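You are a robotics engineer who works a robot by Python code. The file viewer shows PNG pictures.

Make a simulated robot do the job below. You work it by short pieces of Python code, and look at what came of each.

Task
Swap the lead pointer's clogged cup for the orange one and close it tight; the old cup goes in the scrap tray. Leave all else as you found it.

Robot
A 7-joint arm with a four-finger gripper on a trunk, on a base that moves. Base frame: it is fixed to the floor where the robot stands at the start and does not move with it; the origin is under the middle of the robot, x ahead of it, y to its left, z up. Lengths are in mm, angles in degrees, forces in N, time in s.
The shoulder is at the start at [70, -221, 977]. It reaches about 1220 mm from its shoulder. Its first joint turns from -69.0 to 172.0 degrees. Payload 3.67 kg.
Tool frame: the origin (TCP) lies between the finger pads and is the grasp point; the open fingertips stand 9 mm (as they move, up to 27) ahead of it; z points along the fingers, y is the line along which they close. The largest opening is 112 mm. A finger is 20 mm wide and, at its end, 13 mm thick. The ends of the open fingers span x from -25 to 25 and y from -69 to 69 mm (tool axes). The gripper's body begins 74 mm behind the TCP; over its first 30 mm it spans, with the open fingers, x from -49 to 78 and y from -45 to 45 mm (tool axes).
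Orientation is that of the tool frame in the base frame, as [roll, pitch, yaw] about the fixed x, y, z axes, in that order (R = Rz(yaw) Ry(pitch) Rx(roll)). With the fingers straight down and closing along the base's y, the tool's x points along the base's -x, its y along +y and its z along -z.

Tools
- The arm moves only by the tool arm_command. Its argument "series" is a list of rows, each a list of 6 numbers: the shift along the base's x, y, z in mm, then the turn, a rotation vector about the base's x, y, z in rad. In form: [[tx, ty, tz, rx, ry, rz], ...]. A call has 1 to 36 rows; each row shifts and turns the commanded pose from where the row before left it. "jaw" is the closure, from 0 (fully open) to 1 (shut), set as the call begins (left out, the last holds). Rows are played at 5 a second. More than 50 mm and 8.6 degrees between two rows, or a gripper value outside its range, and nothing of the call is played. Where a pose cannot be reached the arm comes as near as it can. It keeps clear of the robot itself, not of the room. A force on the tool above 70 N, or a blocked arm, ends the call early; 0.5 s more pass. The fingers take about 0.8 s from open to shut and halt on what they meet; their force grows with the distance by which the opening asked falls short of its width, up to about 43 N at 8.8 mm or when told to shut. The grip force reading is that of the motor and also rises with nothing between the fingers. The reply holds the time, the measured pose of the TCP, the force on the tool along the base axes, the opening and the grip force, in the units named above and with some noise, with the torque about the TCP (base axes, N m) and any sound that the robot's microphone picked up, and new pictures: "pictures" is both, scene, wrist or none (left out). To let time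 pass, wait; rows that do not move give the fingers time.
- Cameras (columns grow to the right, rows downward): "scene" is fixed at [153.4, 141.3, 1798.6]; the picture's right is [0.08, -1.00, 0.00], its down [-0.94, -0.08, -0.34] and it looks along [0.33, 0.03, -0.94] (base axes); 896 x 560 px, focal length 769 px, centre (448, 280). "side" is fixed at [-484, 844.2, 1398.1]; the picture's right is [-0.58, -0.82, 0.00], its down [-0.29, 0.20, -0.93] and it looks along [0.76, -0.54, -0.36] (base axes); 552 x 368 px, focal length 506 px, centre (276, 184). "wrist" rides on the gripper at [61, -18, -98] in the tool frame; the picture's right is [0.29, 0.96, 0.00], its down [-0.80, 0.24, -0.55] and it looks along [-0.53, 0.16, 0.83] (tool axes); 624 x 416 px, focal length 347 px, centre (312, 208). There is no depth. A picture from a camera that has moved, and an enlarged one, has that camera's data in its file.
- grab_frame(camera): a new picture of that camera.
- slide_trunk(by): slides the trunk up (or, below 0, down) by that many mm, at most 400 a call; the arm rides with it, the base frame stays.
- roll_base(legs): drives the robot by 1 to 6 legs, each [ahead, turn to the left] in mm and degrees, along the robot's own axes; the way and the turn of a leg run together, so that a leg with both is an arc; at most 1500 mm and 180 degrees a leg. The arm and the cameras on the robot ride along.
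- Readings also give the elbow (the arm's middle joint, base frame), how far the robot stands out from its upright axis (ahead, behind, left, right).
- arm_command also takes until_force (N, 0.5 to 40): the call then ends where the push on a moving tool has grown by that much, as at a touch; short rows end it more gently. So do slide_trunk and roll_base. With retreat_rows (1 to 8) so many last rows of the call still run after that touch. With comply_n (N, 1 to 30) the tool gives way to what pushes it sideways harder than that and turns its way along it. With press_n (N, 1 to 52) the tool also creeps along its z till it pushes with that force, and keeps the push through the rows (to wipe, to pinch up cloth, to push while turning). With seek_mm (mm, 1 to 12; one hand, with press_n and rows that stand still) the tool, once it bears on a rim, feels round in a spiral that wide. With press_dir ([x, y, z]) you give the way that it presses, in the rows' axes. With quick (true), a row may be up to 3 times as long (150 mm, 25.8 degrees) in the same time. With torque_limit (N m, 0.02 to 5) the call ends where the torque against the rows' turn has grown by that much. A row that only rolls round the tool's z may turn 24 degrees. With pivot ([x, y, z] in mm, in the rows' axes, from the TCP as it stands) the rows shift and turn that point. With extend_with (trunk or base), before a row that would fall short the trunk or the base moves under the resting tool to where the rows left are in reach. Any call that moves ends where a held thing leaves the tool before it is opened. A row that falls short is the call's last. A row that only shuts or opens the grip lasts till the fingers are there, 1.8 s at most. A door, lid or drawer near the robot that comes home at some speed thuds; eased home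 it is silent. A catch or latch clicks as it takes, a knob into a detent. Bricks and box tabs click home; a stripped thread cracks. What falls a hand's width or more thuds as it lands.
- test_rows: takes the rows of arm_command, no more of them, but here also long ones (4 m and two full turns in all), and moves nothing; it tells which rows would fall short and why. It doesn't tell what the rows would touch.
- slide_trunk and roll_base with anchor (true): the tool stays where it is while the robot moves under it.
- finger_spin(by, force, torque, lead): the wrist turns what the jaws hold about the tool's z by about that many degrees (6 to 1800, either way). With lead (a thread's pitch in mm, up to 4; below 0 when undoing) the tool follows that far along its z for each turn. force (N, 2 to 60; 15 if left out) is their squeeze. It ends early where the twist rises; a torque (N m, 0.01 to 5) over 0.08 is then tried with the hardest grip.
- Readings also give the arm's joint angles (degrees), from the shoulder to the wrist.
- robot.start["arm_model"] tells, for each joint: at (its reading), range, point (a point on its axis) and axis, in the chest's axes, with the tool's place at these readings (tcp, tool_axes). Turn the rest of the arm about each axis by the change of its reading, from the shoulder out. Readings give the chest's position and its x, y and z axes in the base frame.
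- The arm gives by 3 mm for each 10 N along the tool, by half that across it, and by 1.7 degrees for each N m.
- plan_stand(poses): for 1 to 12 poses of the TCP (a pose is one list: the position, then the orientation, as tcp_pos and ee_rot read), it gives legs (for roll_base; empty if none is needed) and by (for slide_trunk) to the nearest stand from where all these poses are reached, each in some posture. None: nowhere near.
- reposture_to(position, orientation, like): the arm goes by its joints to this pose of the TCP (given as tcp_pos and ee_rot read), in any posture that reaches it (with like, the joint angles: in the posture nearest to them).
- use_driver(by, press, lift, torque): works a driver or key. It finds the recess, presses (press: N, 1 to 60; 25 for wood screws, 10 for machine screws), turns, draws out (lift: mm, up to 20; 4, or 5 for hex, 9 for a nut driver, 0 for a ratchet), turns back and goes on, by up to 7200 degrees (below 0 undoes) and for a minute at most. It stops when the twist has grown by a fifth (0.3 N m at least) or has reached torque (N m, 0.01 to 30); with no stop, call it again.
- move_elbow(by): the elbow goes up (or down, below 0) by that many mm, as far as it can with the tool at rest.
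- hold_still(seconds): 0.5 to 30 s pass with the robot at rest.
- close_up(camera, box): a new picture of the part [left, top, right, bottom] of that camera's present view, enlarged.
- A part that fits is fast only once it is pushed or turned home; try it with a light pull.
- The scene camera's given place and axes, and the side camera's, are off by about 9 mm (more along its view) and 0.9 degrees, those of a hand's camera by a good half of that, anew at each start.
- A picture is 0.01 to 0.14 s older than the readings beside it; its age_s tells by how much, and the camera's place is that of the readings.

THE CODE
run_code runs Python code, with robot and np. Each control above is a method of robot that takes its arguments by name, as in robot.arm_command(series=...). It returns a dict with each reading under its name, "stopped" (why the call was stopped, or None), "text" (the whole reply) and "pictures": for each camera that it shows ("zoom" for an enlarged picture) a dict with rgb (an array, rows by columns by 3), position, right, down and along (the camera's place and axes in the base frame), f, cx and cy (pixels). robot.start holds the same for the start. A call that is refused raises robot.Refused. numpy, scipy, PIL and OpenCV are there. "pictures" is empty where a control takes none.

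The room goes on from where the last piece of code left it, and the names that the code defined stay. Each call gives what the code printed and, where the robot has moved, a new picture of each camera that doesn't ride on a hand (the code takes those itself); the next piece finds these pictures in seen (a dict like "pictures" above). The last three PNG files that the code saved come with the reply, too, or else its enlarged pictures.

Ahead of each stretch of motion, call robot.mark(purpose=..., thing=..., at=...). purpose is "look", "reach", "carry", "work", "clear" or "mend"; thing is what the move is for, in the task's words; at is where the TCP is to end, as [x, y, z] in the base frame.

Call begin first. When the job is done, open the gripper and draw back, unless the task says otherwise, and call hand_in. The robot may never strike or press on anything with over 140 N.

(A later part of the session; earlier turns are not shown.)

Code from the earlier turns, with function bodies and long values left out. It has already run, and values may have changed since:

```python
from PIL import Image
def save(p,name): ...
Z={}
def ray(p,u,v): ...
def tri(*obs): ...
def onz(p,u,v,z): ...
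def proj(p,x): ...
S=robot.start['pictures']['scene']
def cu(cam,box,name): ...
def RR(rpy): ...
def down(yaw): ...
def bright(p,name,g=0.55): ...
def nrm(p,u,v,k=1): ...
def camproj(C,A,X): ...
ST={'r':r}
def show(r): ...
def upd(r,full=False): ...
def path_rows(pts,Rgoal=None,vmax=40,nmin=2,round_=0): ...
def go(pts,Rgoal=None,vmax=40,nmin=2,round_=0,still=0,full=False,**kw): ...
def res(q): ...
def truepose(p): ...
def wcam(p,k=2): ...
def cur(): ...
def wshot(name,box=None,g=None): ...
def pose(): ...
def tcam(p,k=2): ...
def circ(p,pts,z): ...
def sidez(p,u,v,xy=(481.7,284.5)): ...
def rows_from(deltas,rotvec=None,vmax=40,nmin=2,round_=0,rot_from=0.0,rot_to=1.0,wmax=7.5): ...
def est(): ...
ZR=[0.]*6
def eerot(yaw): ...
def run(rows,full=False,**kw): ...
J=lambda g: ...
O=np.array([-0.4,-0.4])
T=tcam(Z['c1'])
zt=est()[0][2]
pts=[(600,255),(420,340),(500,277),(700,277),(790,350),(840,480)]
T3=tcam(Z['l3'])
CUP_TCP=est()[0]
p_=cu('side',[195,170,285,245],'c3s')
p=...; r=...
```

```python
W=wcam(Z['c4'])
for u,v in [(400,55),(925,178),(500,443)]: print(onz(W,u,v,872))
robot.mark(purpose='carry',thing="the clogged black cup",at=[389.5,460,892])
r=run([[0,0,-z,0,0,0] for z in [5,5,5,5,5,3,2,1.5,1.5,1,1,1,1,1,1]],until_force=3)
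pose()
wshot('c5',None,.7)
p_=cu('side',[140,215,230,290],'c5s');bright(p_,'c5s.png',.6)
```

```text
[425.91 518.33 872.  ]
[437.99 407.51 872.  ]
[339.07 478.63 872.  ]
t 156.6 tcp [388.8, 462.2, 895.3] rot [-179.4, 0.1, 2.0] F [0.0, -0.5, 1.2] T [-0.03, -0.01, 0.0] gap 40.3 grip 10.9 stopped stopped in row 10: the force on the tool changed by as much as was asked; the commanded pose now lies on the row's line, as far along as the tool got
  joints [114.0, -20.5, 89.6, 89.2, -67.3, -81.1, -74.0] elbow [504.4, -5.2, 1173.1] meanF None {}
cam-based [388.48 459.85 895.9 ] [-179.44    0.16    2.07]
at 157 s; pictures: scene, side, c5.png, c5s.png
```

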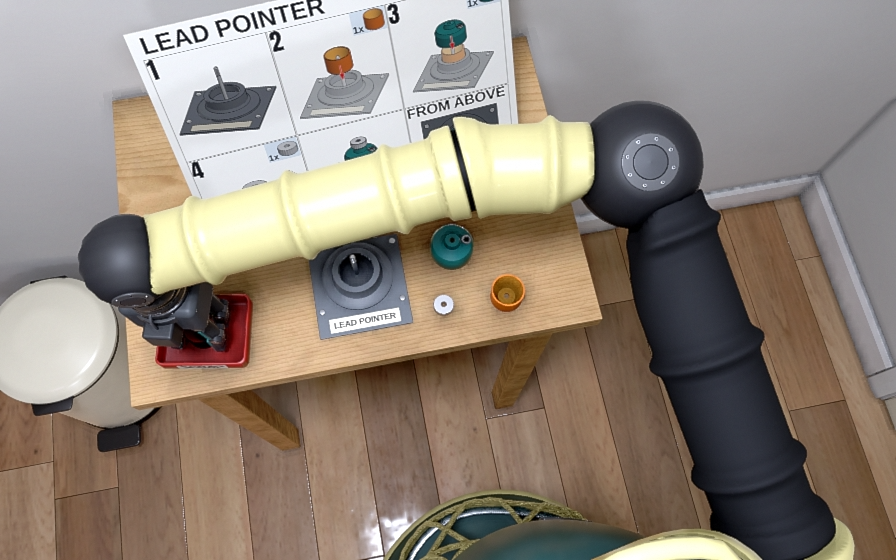

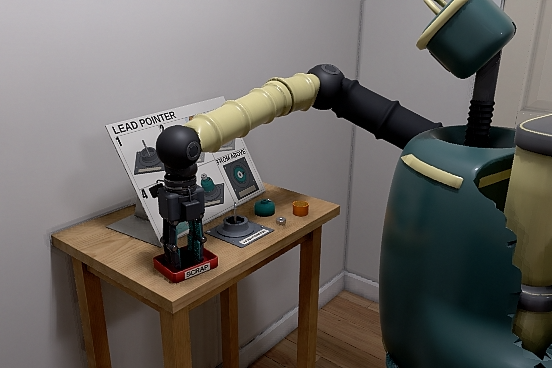

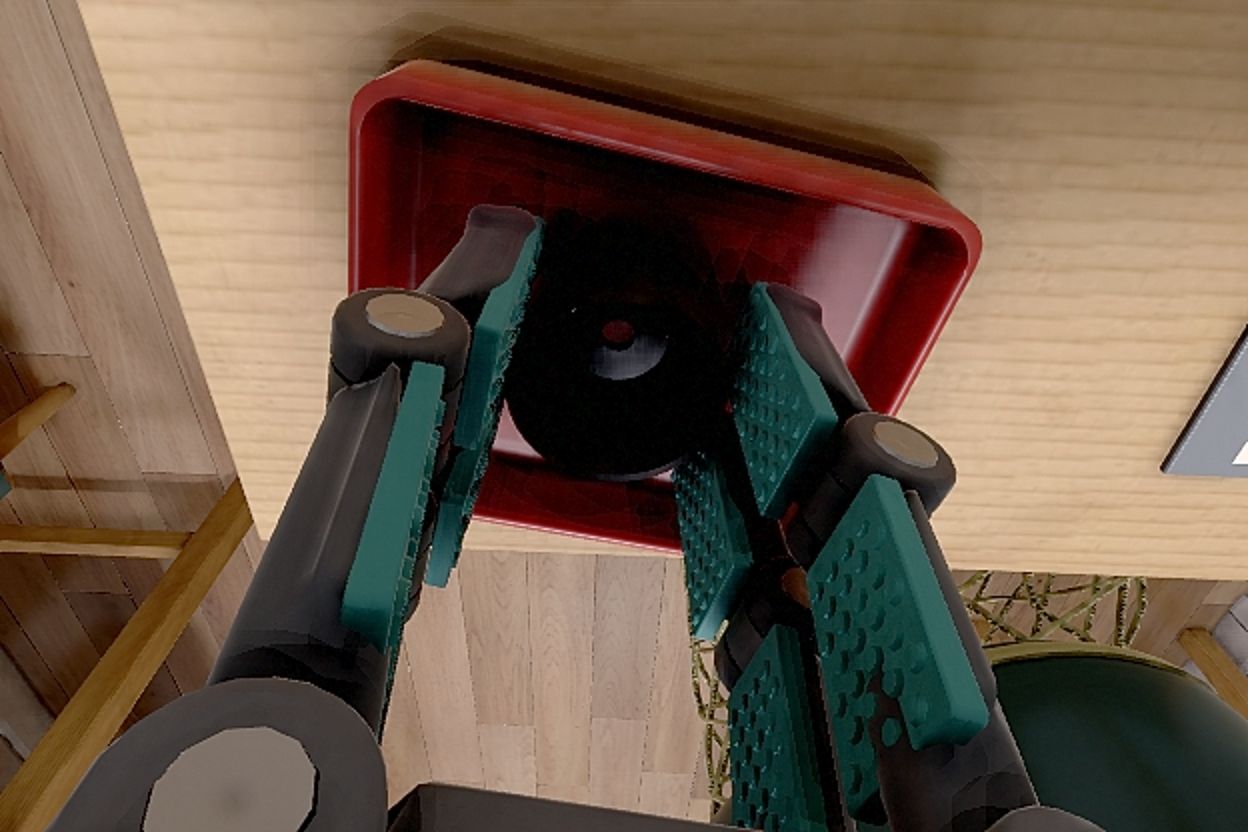

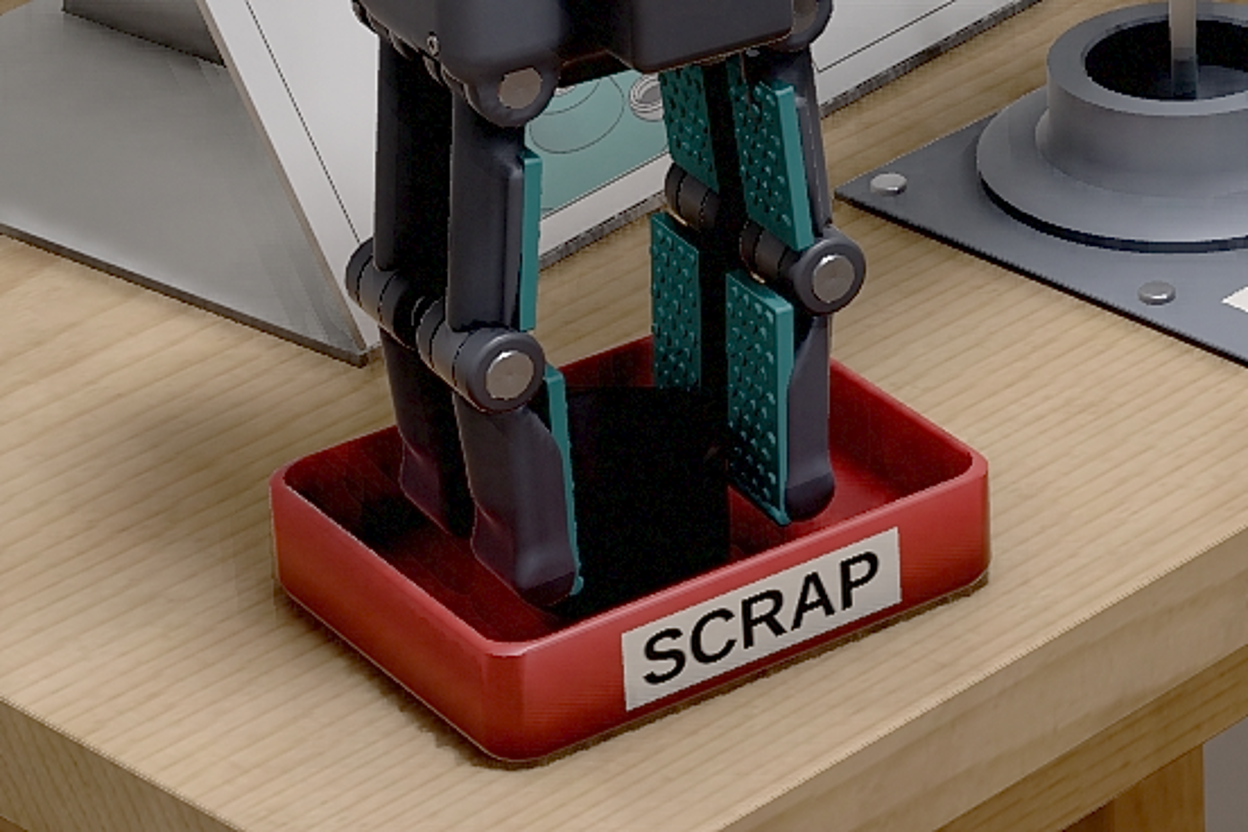

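```python
W=wcam(Z['n8'])
pts=[(933,210),(1035,296),(1206,120),(1120,33),(1010,68),(1160,228),(960,268)]
for z in (875,876.3,877.5):
    X=np.array([onz(W,u,v,z)[:2] for u,v in pts]);sol=np.linalg.lstsq(np.c_[2*X,np.ones(len(X))],(X**2).sum(1),rcond=None)[0];print(z,sol[:2],2*np.sqrt(sol[2]+sol[0]**2+sol[1]**2))
p0_=est()[0]
robot.mark(purpose='clear',thing="the clogged black cup",at=[389,461,920])
r=upd(robot.arm_command(series=[ZR],jaw=J(56)))
p,Rm=est();p=(p+p0_)/2
OC=np.array([472.5,88.5])
robot.mark(purpose='reach',thing="the orange cup",at=[472.5,88.5,915])
d=np.r_[OC-p[:2],0]
Rm2=RR(ST['r']['ee_rot'])
rv=((eerot(-30)*Rm.inv()).as_rotvec()+(eerot(-30)*Rm2.inv()).as_rotvec())/2
r=run(rows_from([[0,0,975-p[2]],d+[0,0,975-p[2]],d+[0,0,915-p[2]]],rv,vmax=46,round_=55,rot_from=.2,rot_to=.9)+[ZR])
pose()
wshot('o1',[150,20,480,240],.8);
```

```text
875 [471.91  83.15] 43.71339884787963
876.3 [472.47  83.91] 43.22916402462865
877.5 [473.   84.6] 42.78217803395208
t 157.2 tcp [389.0, 462.2, 895.1] rot [-179.4, 0.1, 2.0] F [0.1, 0.3, -0.2] T [0.06, 0.01, 0.01] gap 56.0 grip 0.0 stopped None
t 160.7 tcp [472.9, 87.4, 912.4] rot [179.6, 0.0, -30.0] F [1.1, -0.7, 0.6] T [0.0, 0.01, 0.01] gap 56.0 grip 0.1 stopped None
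  joints [116.4, 22.5, 84.9, 124.3, -66.5, -81.3, -51.3] elbow [512.7, -386.6, 1196.7] meanF None {}
cam-based [474.28  87.23 912.56] [179.43  -0.03 -29.8 ]
at 161 s; pictures: scene, side, o1.png
```

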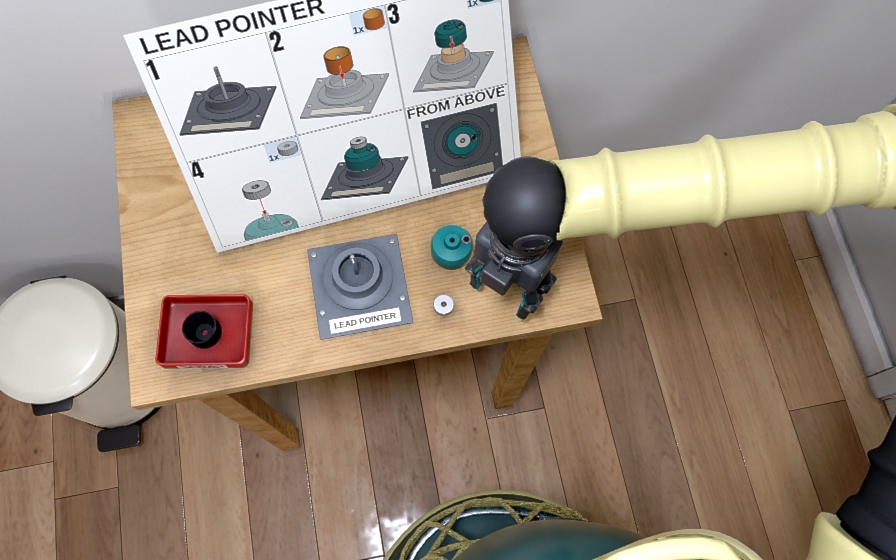

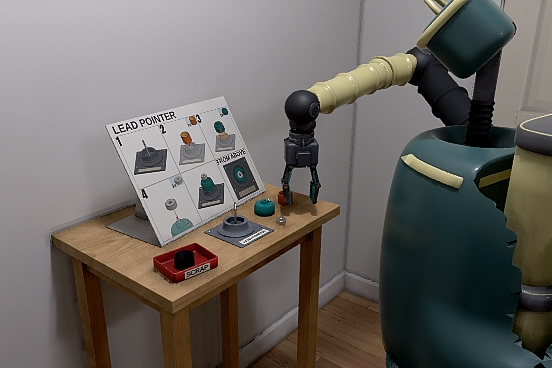

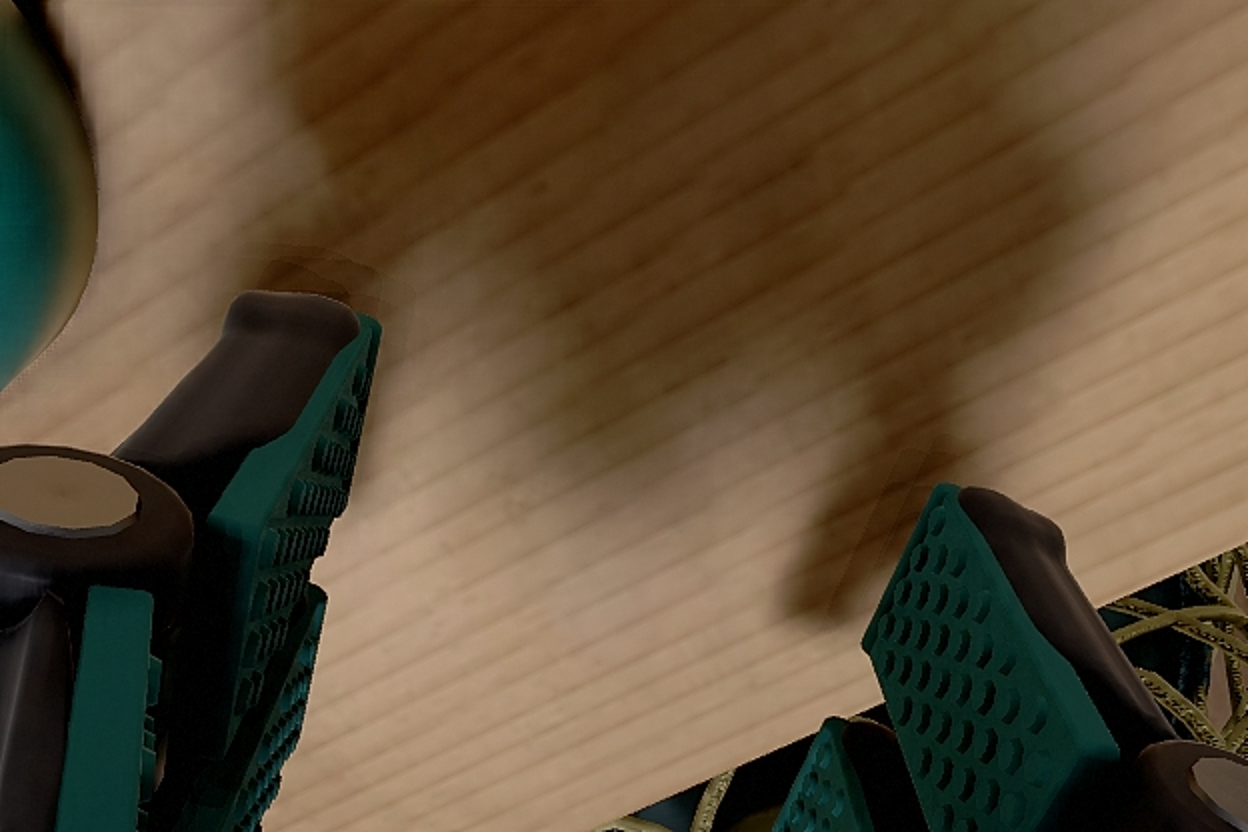

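```python
print(r['text'])
p_=cu('side',[250,165,340,230],'x1');bright(p_,'x1.png',.6)
cu('scene',[420,170,620,330],'x2')
wshot('x3',None,.7);
```

```text
clock: 160.7
tcp_pos: [472.9, 87.4, 912.4]
ee_rot: [179.6, 0.0, -30.0]
wrist_force: [1.1, -0.7, 0.6]
ft_torque: [0.0, 0.01, 0.01]
finger_gap: 56.0
grip_force: 0.1
joint angles: [116.4, 22.5, 84.9, 124.3, -66.5, -81.3, -51.3]
elbow: [512.7, -386.6, 1196.7]
joints allow a turn about the tool's z of: [280.0, -130.0]
trunk travel left (down, up): [-427.0, 413.0]
robot x, y, heading: [0.5, -0.5, -0.0]
stands out: [600.0, 280.0, 300.0, 461.0]
chest position: [0.5, -0.8, 978.5]
chest axes: [[1.0, -0.0002, -0.0001], [0.0002, 1.0, 0.0001], [0.0001, -0.0001, 1.0]]
at 161 s; pictures: x1.png, x2.png, x3.png
```

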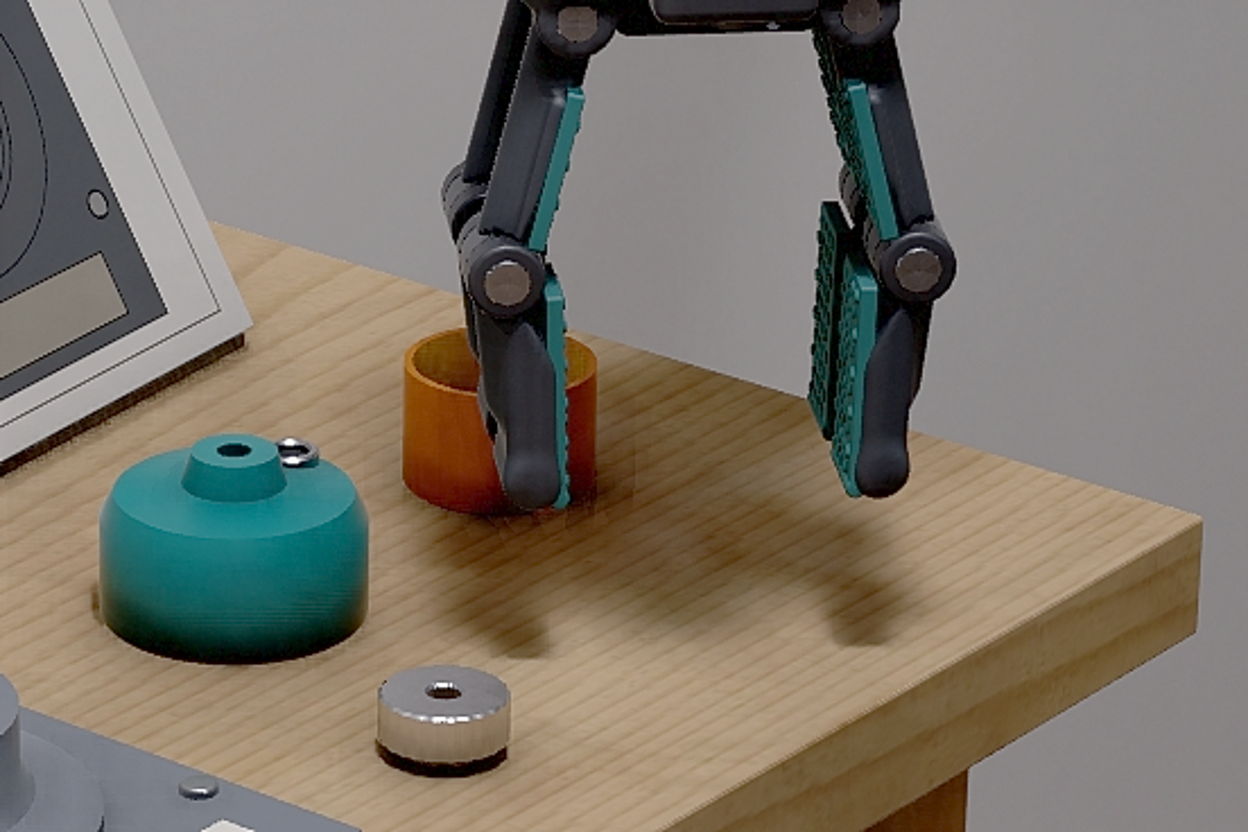

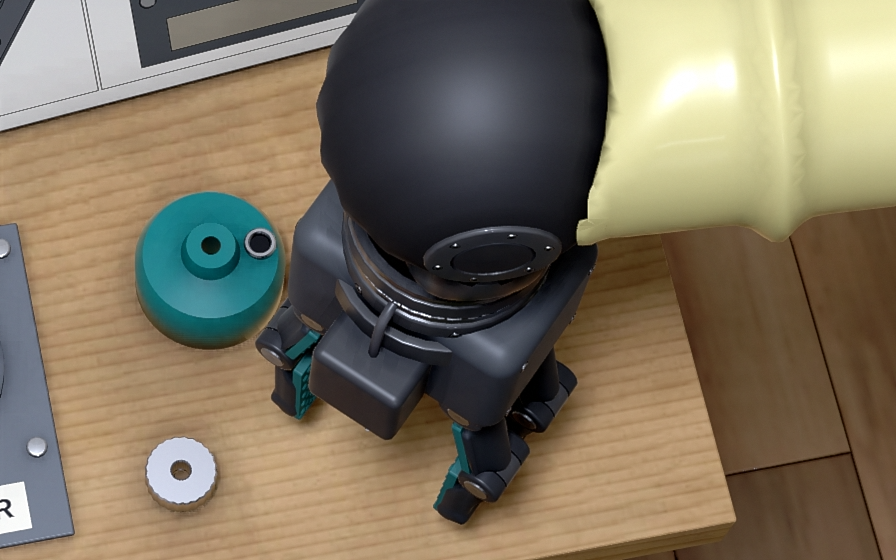

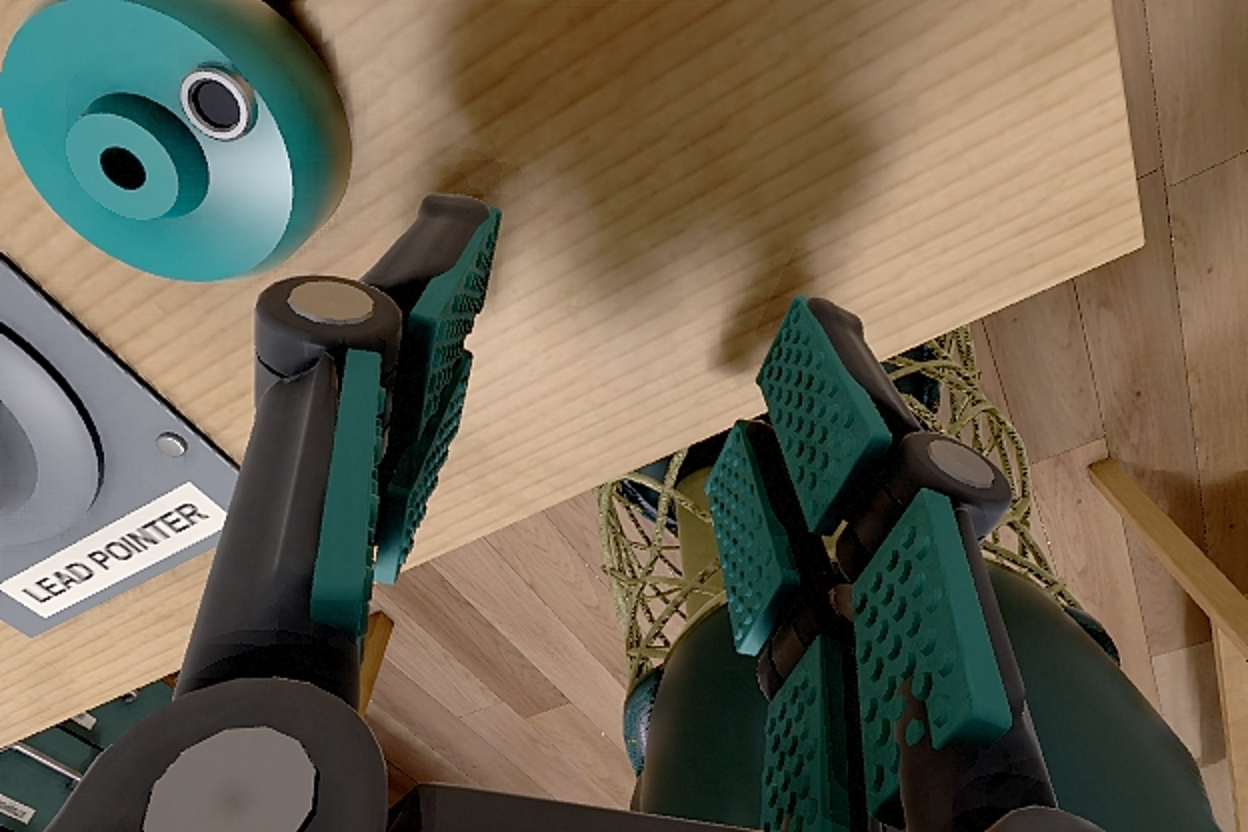

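```python
k=1248/552
x1=Z['x1']
print('cup rim',onz(x1,501/k,361/k,880.4),'old',onz(Z['h'],284,159,880.4))
print('lid hole',onz(x1,234/k,450/k,889.0),'nut',onz(x1,443/k,690/k,866))
print('sheet corner',onz(x1,245/k,345/k,853),'table corner',onz(x1,1202/k,516/k,853),'table edge',onz(x1,600/k,337/k,853),onz(x1,215/k,222/k,853))
S2=seen['scene']
df=np.abs(S2['rgb'].astype(int)-S['rgb'].astype(int)).max(2)
Image.fromarray(np.clip(df*3,0,255).astype(np.uint8)).save('diff.png')
```

```text
cup rim [555.43  81.1  880.4 ] old [472.33  92.33 880.4 ]
lid hole [530.16 167.07 889.  ] nut [451.34 171.02 866.  ]
sheet corner [651.84  82.56 853.  ] table corner [452.8  -29.23 853.  ] table edge [609.31  13.57 853.  ] [721.73  44.04 853.  ]
at 161 s; pictures: diff.png
```

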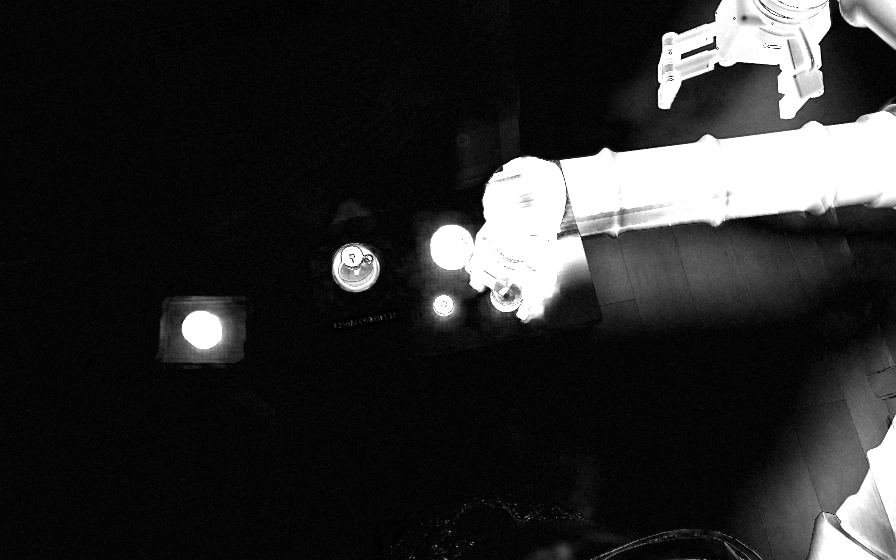

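```python
p,Rm=est();Rm2=RR(ST['r']['ee_rot'])
rv=((eerot(-30)*Rm.inv()).as_rotvec()+(eerot(-30)*Rm2.inv()).as_rotvec())/2*.6
d=np.r_[np.array([555.5,75.3])-p[:2],0]
robot.mark(purpose='mend',thing="the orange cup",at=[555.5,75.3,917])
r=run(rows_from([d*.15+[0,0,9],d*.8+[0,0,9],d+[0,0,917-p[2]]],rv,vmax=22,round_=20)+[ZR])
pose()
wshot('o1',[150,20,480,240],.8)
p_=cu('side',[250,165,340,230],'x1');bright(p_,'x1.png',.6)
```

```text
t 162.3 tcp [555.5, 75.0, 917.5] rot [-180.0, -0.1, -29.9] F [0.0, 0.6, -0.7] T [0.03, 0.01, 0.01] gap 56.0 grip 0.2 stopped None
  joints [114.5, 24.2, 83.5, 116.3, -68.4, -83.9, -60.5] elbow [515.3, -401.3, 1177.5] meanF None {}
cam-based [556.03  75.01 918.42] [179.87  -0.2  -29.87]
at 162 s; pictures: scene, side, o1.png, x1.png
```

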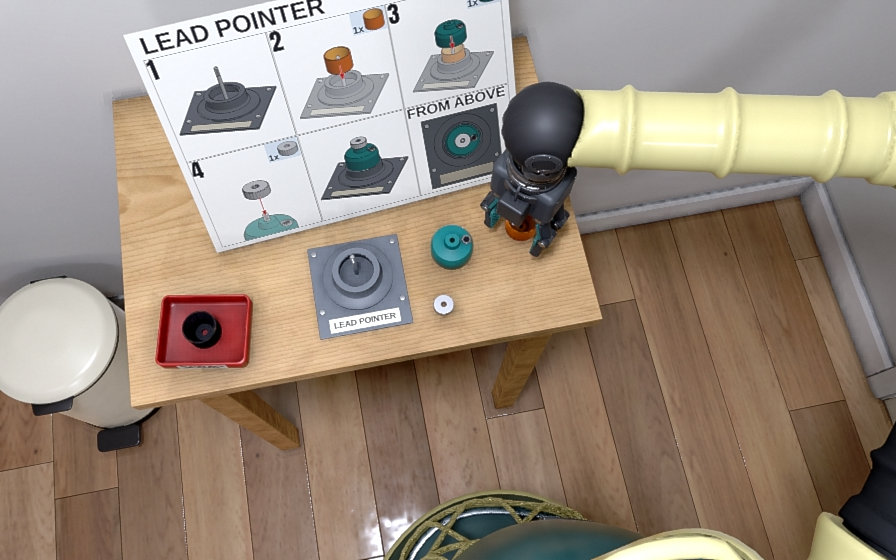

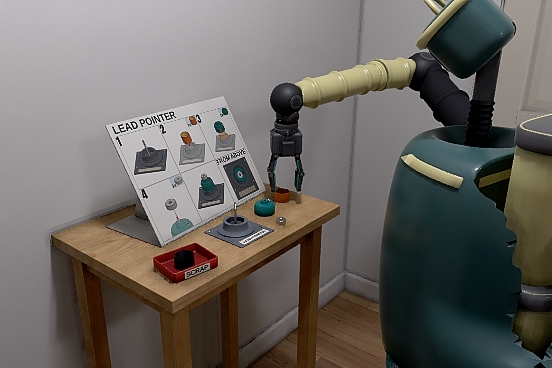

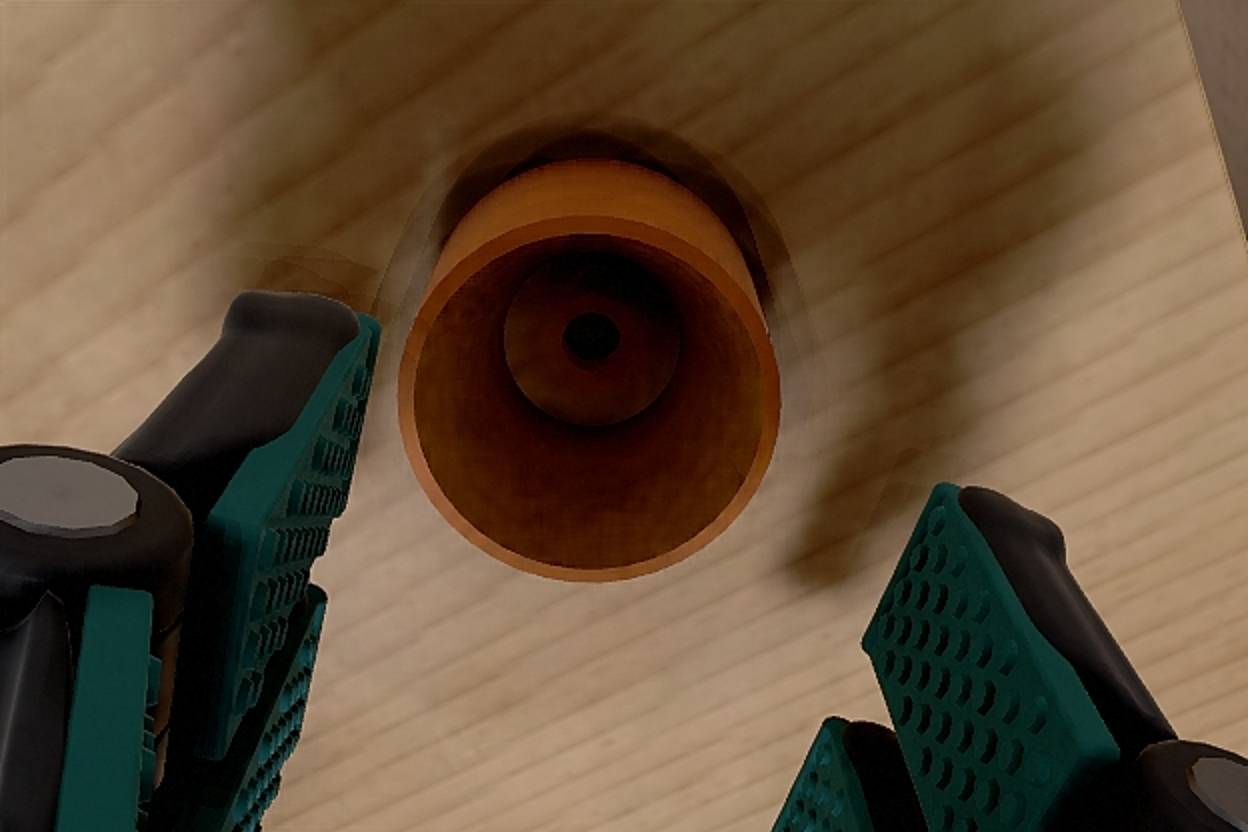

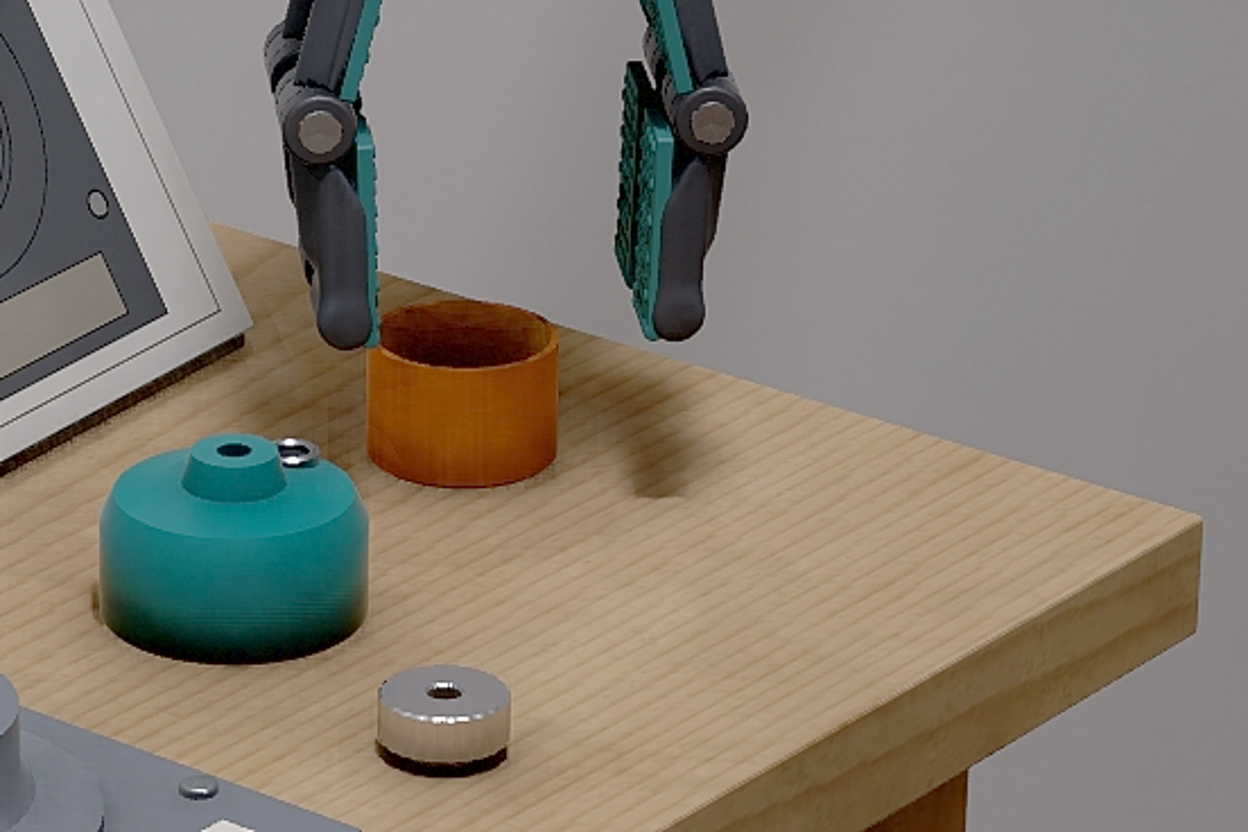

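```python
print('cup rim',onz(Z['x1'],462/k,333/k,880.4))
def orange_c(p):
    a=p['rgb'].astype(int);m=(a[...,0]>1.9*a[...,2]+20)&(a[...,0]>1.45*a[...,1])&(a[...,0]>90)
    ys,xs=np.nonzero(m);return xs.mean(),ys.mean(),m.sum()
for i in range(2):
    r=upd(robot.hold_still(seconds=1.0))
    p_=cu('side',[250,165,340,230],'x4');print(orange_c(Z['x1']),orange_c(p_))
bright(p_,'x4.png',.6)
wshot('o2',[150,20,480,240],.6);
```

```text
cup rim [573.47  78.4  880.4 ]
t 163.3 tcp [555.4, 75.3, 917.7] rot [-180.0, -0.2, -29.9] F [-0.6, 0.7, -0.1] T [0.03, -0.01, -0.01] gap 56.0 grip 0.1 stopped None
(np.float64(195.6834577114428), np.float64(177.35634328358208), np.int64(1608)) (np.float64(194.31133333333332), np.float64(176.798), np.int64(1500))
t 164.3 tcp [555.4, 75.3, 917.7] rot [-180.0, -0.2, -29.9] F [0.7, 0.4, 0.5] T [0.0, -0.02, 0.02] gap 56.0 grip 0.0 stopped None
(np.float64(195.6834577114428), np.float64(177.35634328358208), np.int64(1608)) (np.float64(194.32975151108127), np.float64(176.71524513096037), np.int64(1489))
at 164 s; pictures: scene, side, x4.png, o2.png
```

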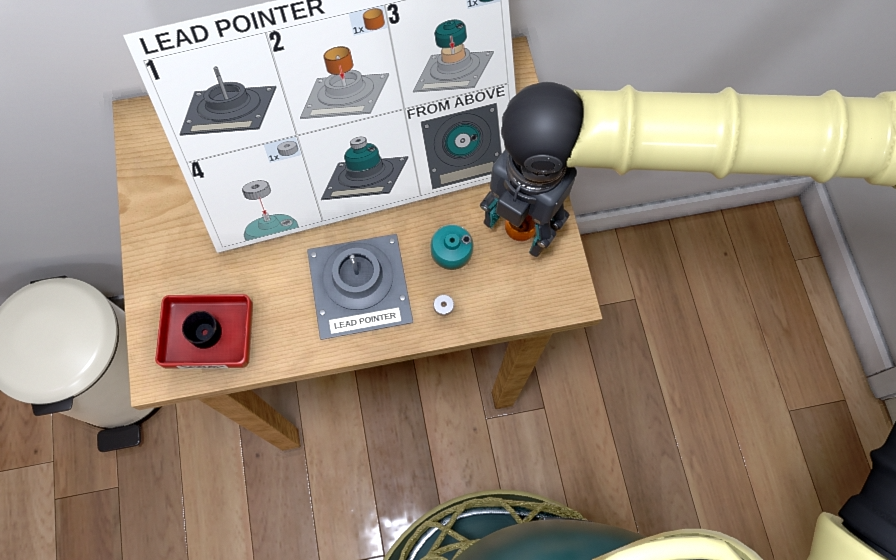

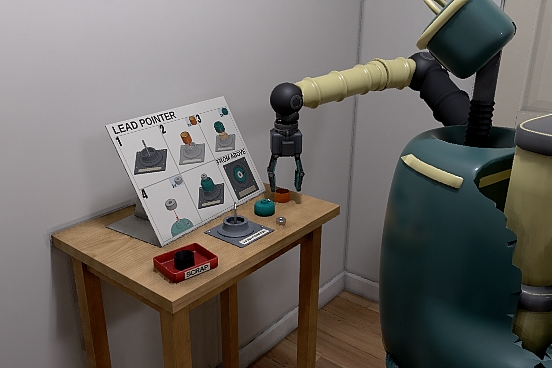

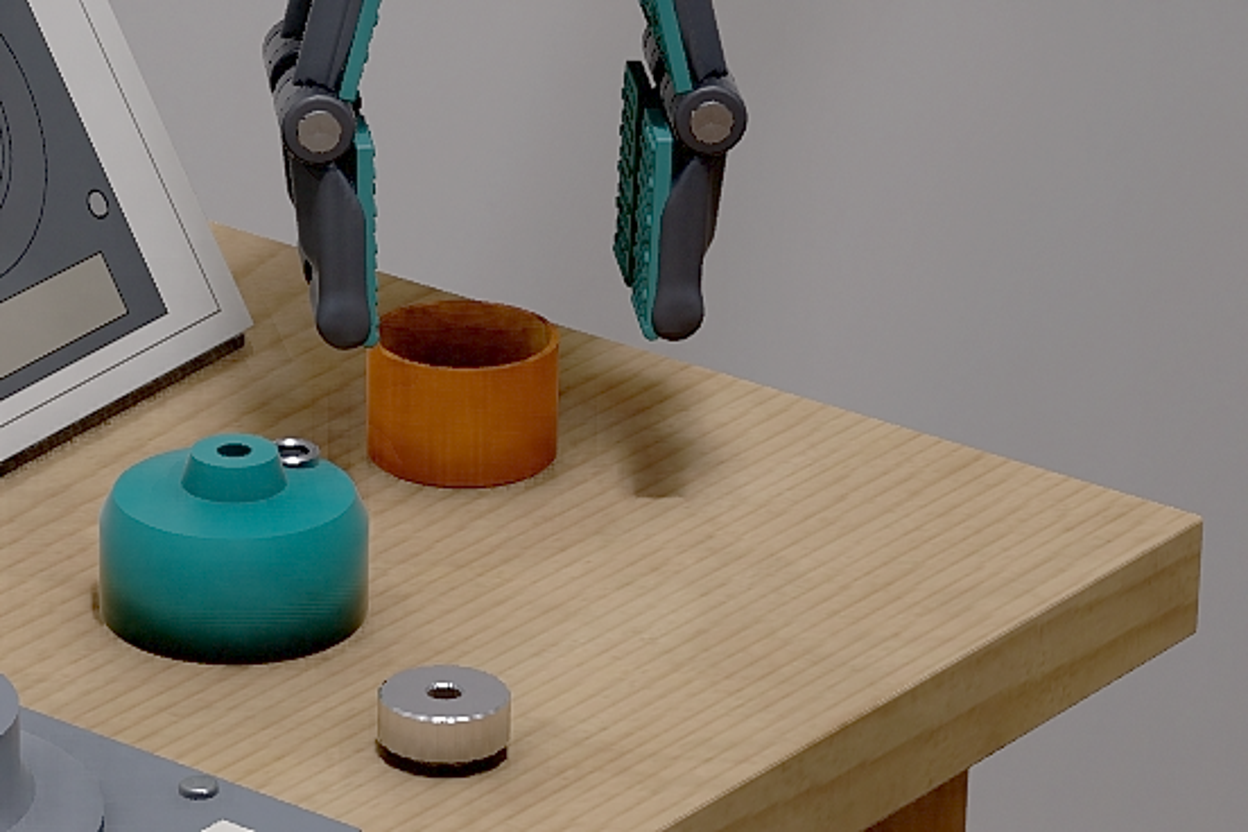

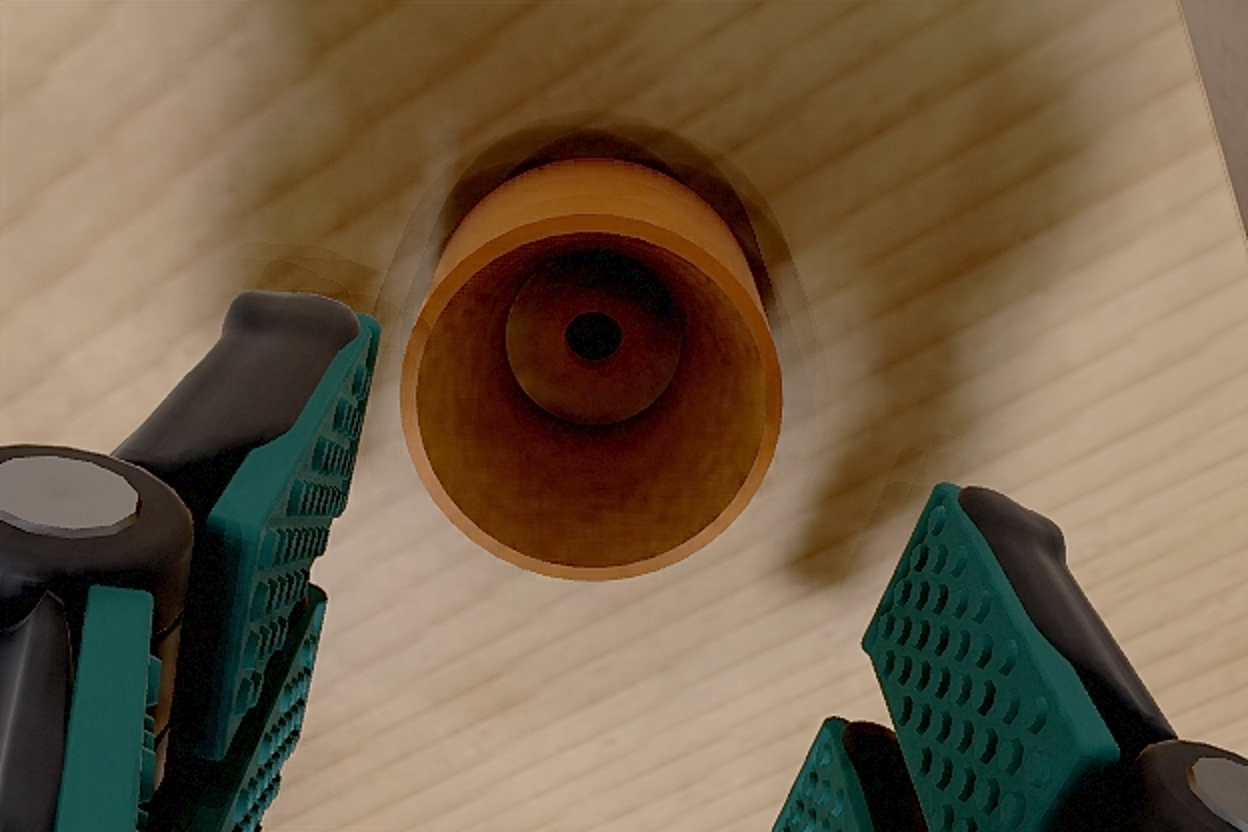

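```python
pts=[(593,214),(401,395),(783,400),(595,581),(456,268),(730,269),(457,526),(728,528)]
for z in (40,41,42,43): print(z,circ(Z['o2'],pts,z))
pts3=[(600,324),(600,683),(392,540),(450,632),(500,664),(700,662),(690,341),(760,386)]
for z in (13,14,15): print('old',z,circ(Z['c3'],pts3,z))
p,Rm=est()
cc=circ(Z['o2'],pts,p[2]-876.0)[0]
d=Rm.apply(np.r_[cc-O,0]);print(p,d)
```

```text
40 (array([16.44, -5.33]), np.float64(42.14355380537933), np.float64(0.15965002144718454))
41 (array([16.06, -5.21]), np.float64(42.45009208376729), np.float64(0.1608112629254137))
42 (array([15.67, -5.09]), np.float64(42.75663036215528), np.float64(0.16197250440365352))
43 (array([15.28, -4.97]), np.float64(43.06316864054324), np.float64(0.16313374588187202))
old 13 (array([ 0.74, -0.25]), np.float64(42.612295009062805), np.float64(0.12364373105154769))
old 14 (array([ 0.12, -0.06]), np.float64(42.99798880316722), np.float64(0.12476285922186392))
old 15 (array([-0.51,  0.13]), np.float64(43.383682597271644), np.float64(0.12588198739217304))
[555.69  75.27 918.16] [16.21 -3.92  0.07]
at 164 s; pictures: none, as the robot has not moved
```

```python
robot.mark(purpose='reach',thing="the orange cup",at=[572,71.4,890])
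d=np.array([16.2,-3.9,0])
r=run(rows_from([d+[0,0,-5],d+[0,0,-28.2]],None,vmax=14,round_=10)+[ZR])
pose()
wshot('o3',[150,60,480,280],.6);
```

```text
t 165.6 tcp [572.4, 72.3, 888.3] rot [179.9, -0.2, -29.9] F [-0.9, -0.3, -0.1] T [0.03, -0.01, -0.03] gap 56.0 grip 0.1 stopped None
  joints [112.6, 24.4, 81.6, 115.7, -71.1, -82.7, -61.5] elbow [523.4, -403.3, 1163.1] meanF None {}
cam-based [571.69  71.92 889.4 ] [-179.98   -0.18  -29.75]
at 166 s; pictures: scene, side, o3.png
```

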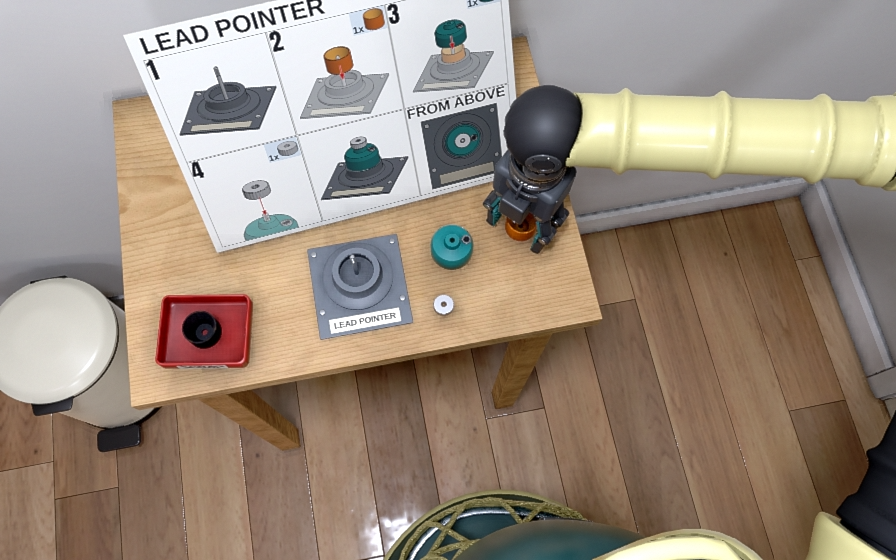

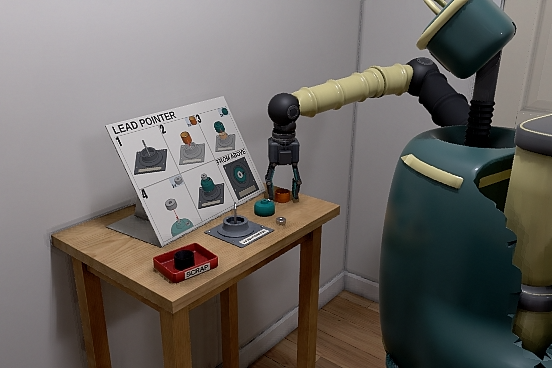

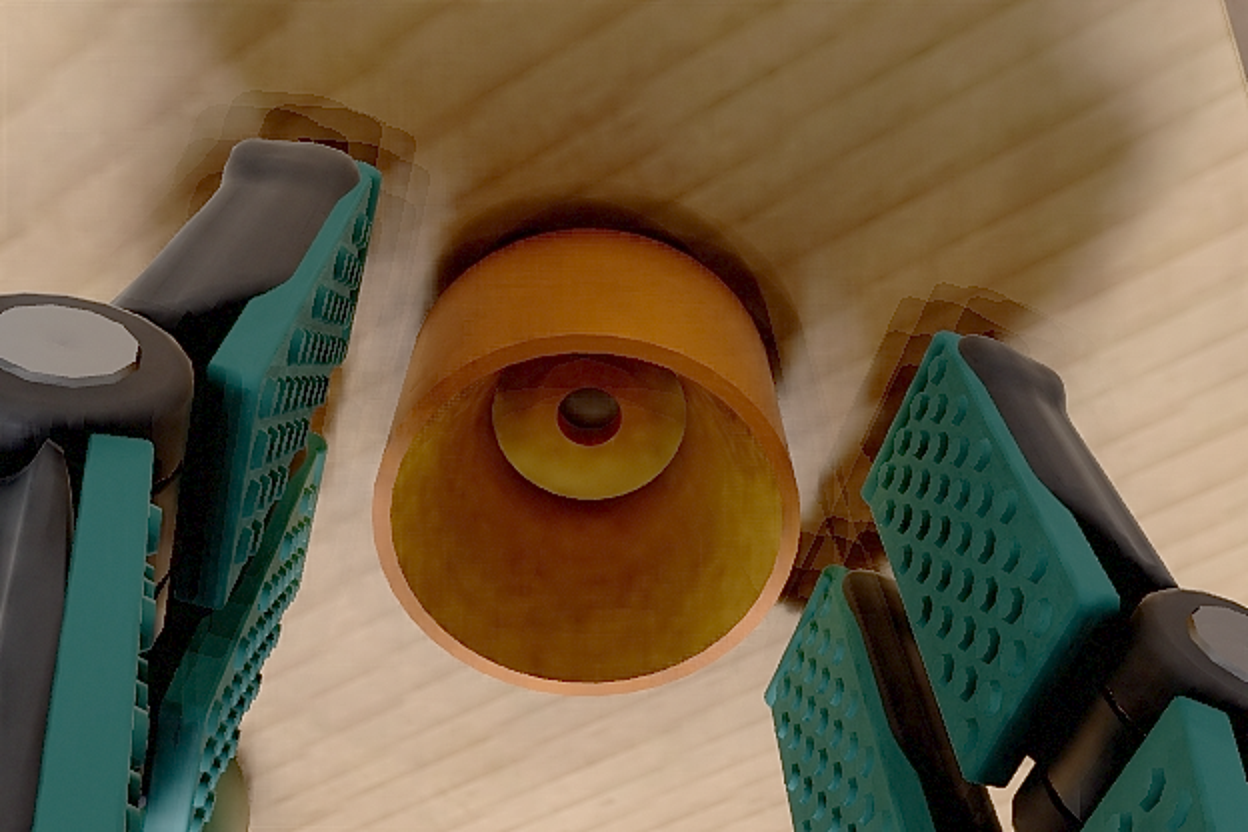

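```python
r=upd(robot.arm_command(series=[[0.1,1.1,0.5,0,0,0]]+[ZR]*3,jaw=J(37)));print(r.get('mean force'))
wshot('o4',[150,60,480,280],.6)
p,Rm=est();print(p);OC_TCP=p
if 39<r['finger_gap']<42:
    robot.mark(purpose='carry',thing="the orange cup",at=[482.4,279.8,972])
    d=np.r_[np.array([482.4,279.8])-p[:2],0]
    r=run(rows_from([[0,0,990-p[2]],d+[0,0,990-p[2]],d+[0,0,972-p[2]]],None,vmax=38,round_=60)+[ZR,ZR])
    pose()
    wshot('o5',[150,60,480,280],.6)
    p_=cu('side',[195,170,285,245],'o5s');bright(p_,'o5s.png',.6)
```

```text
t 166.5 tcp [571.7, 73.7, 889.4] rot [179.9, -0.2, -29.9] F [-0.1, -0.2, -0.5] T [0.04, -0.05, 0.0] gap 40.2 grip 9.3 stopped None
[0.18, 0.09, 0.18]
[571.65  73.51 890.18]
t 169.6 tcp [480.8, 278.7, 972.9] rot [-179.9, -0.1, -30.0] F [0.0, -1.4, 0.8] T [0.02, 0.01, -0.01] gap 40.2 grip 8.5 stopped None
  joints [119.4, 1.5, 88.5, 102.9, -61.6, -83.1, -50.7] elbow [522.9, -197.9, 1233.1] meanF [-0.33, -0.13, 0.03] {}
cam-based [479.79 278.66 972.16] [-179.93   -0.12  -29.95]
at 170 s; pictures: scene, side, o4.png, o5.png, o5s.png
```

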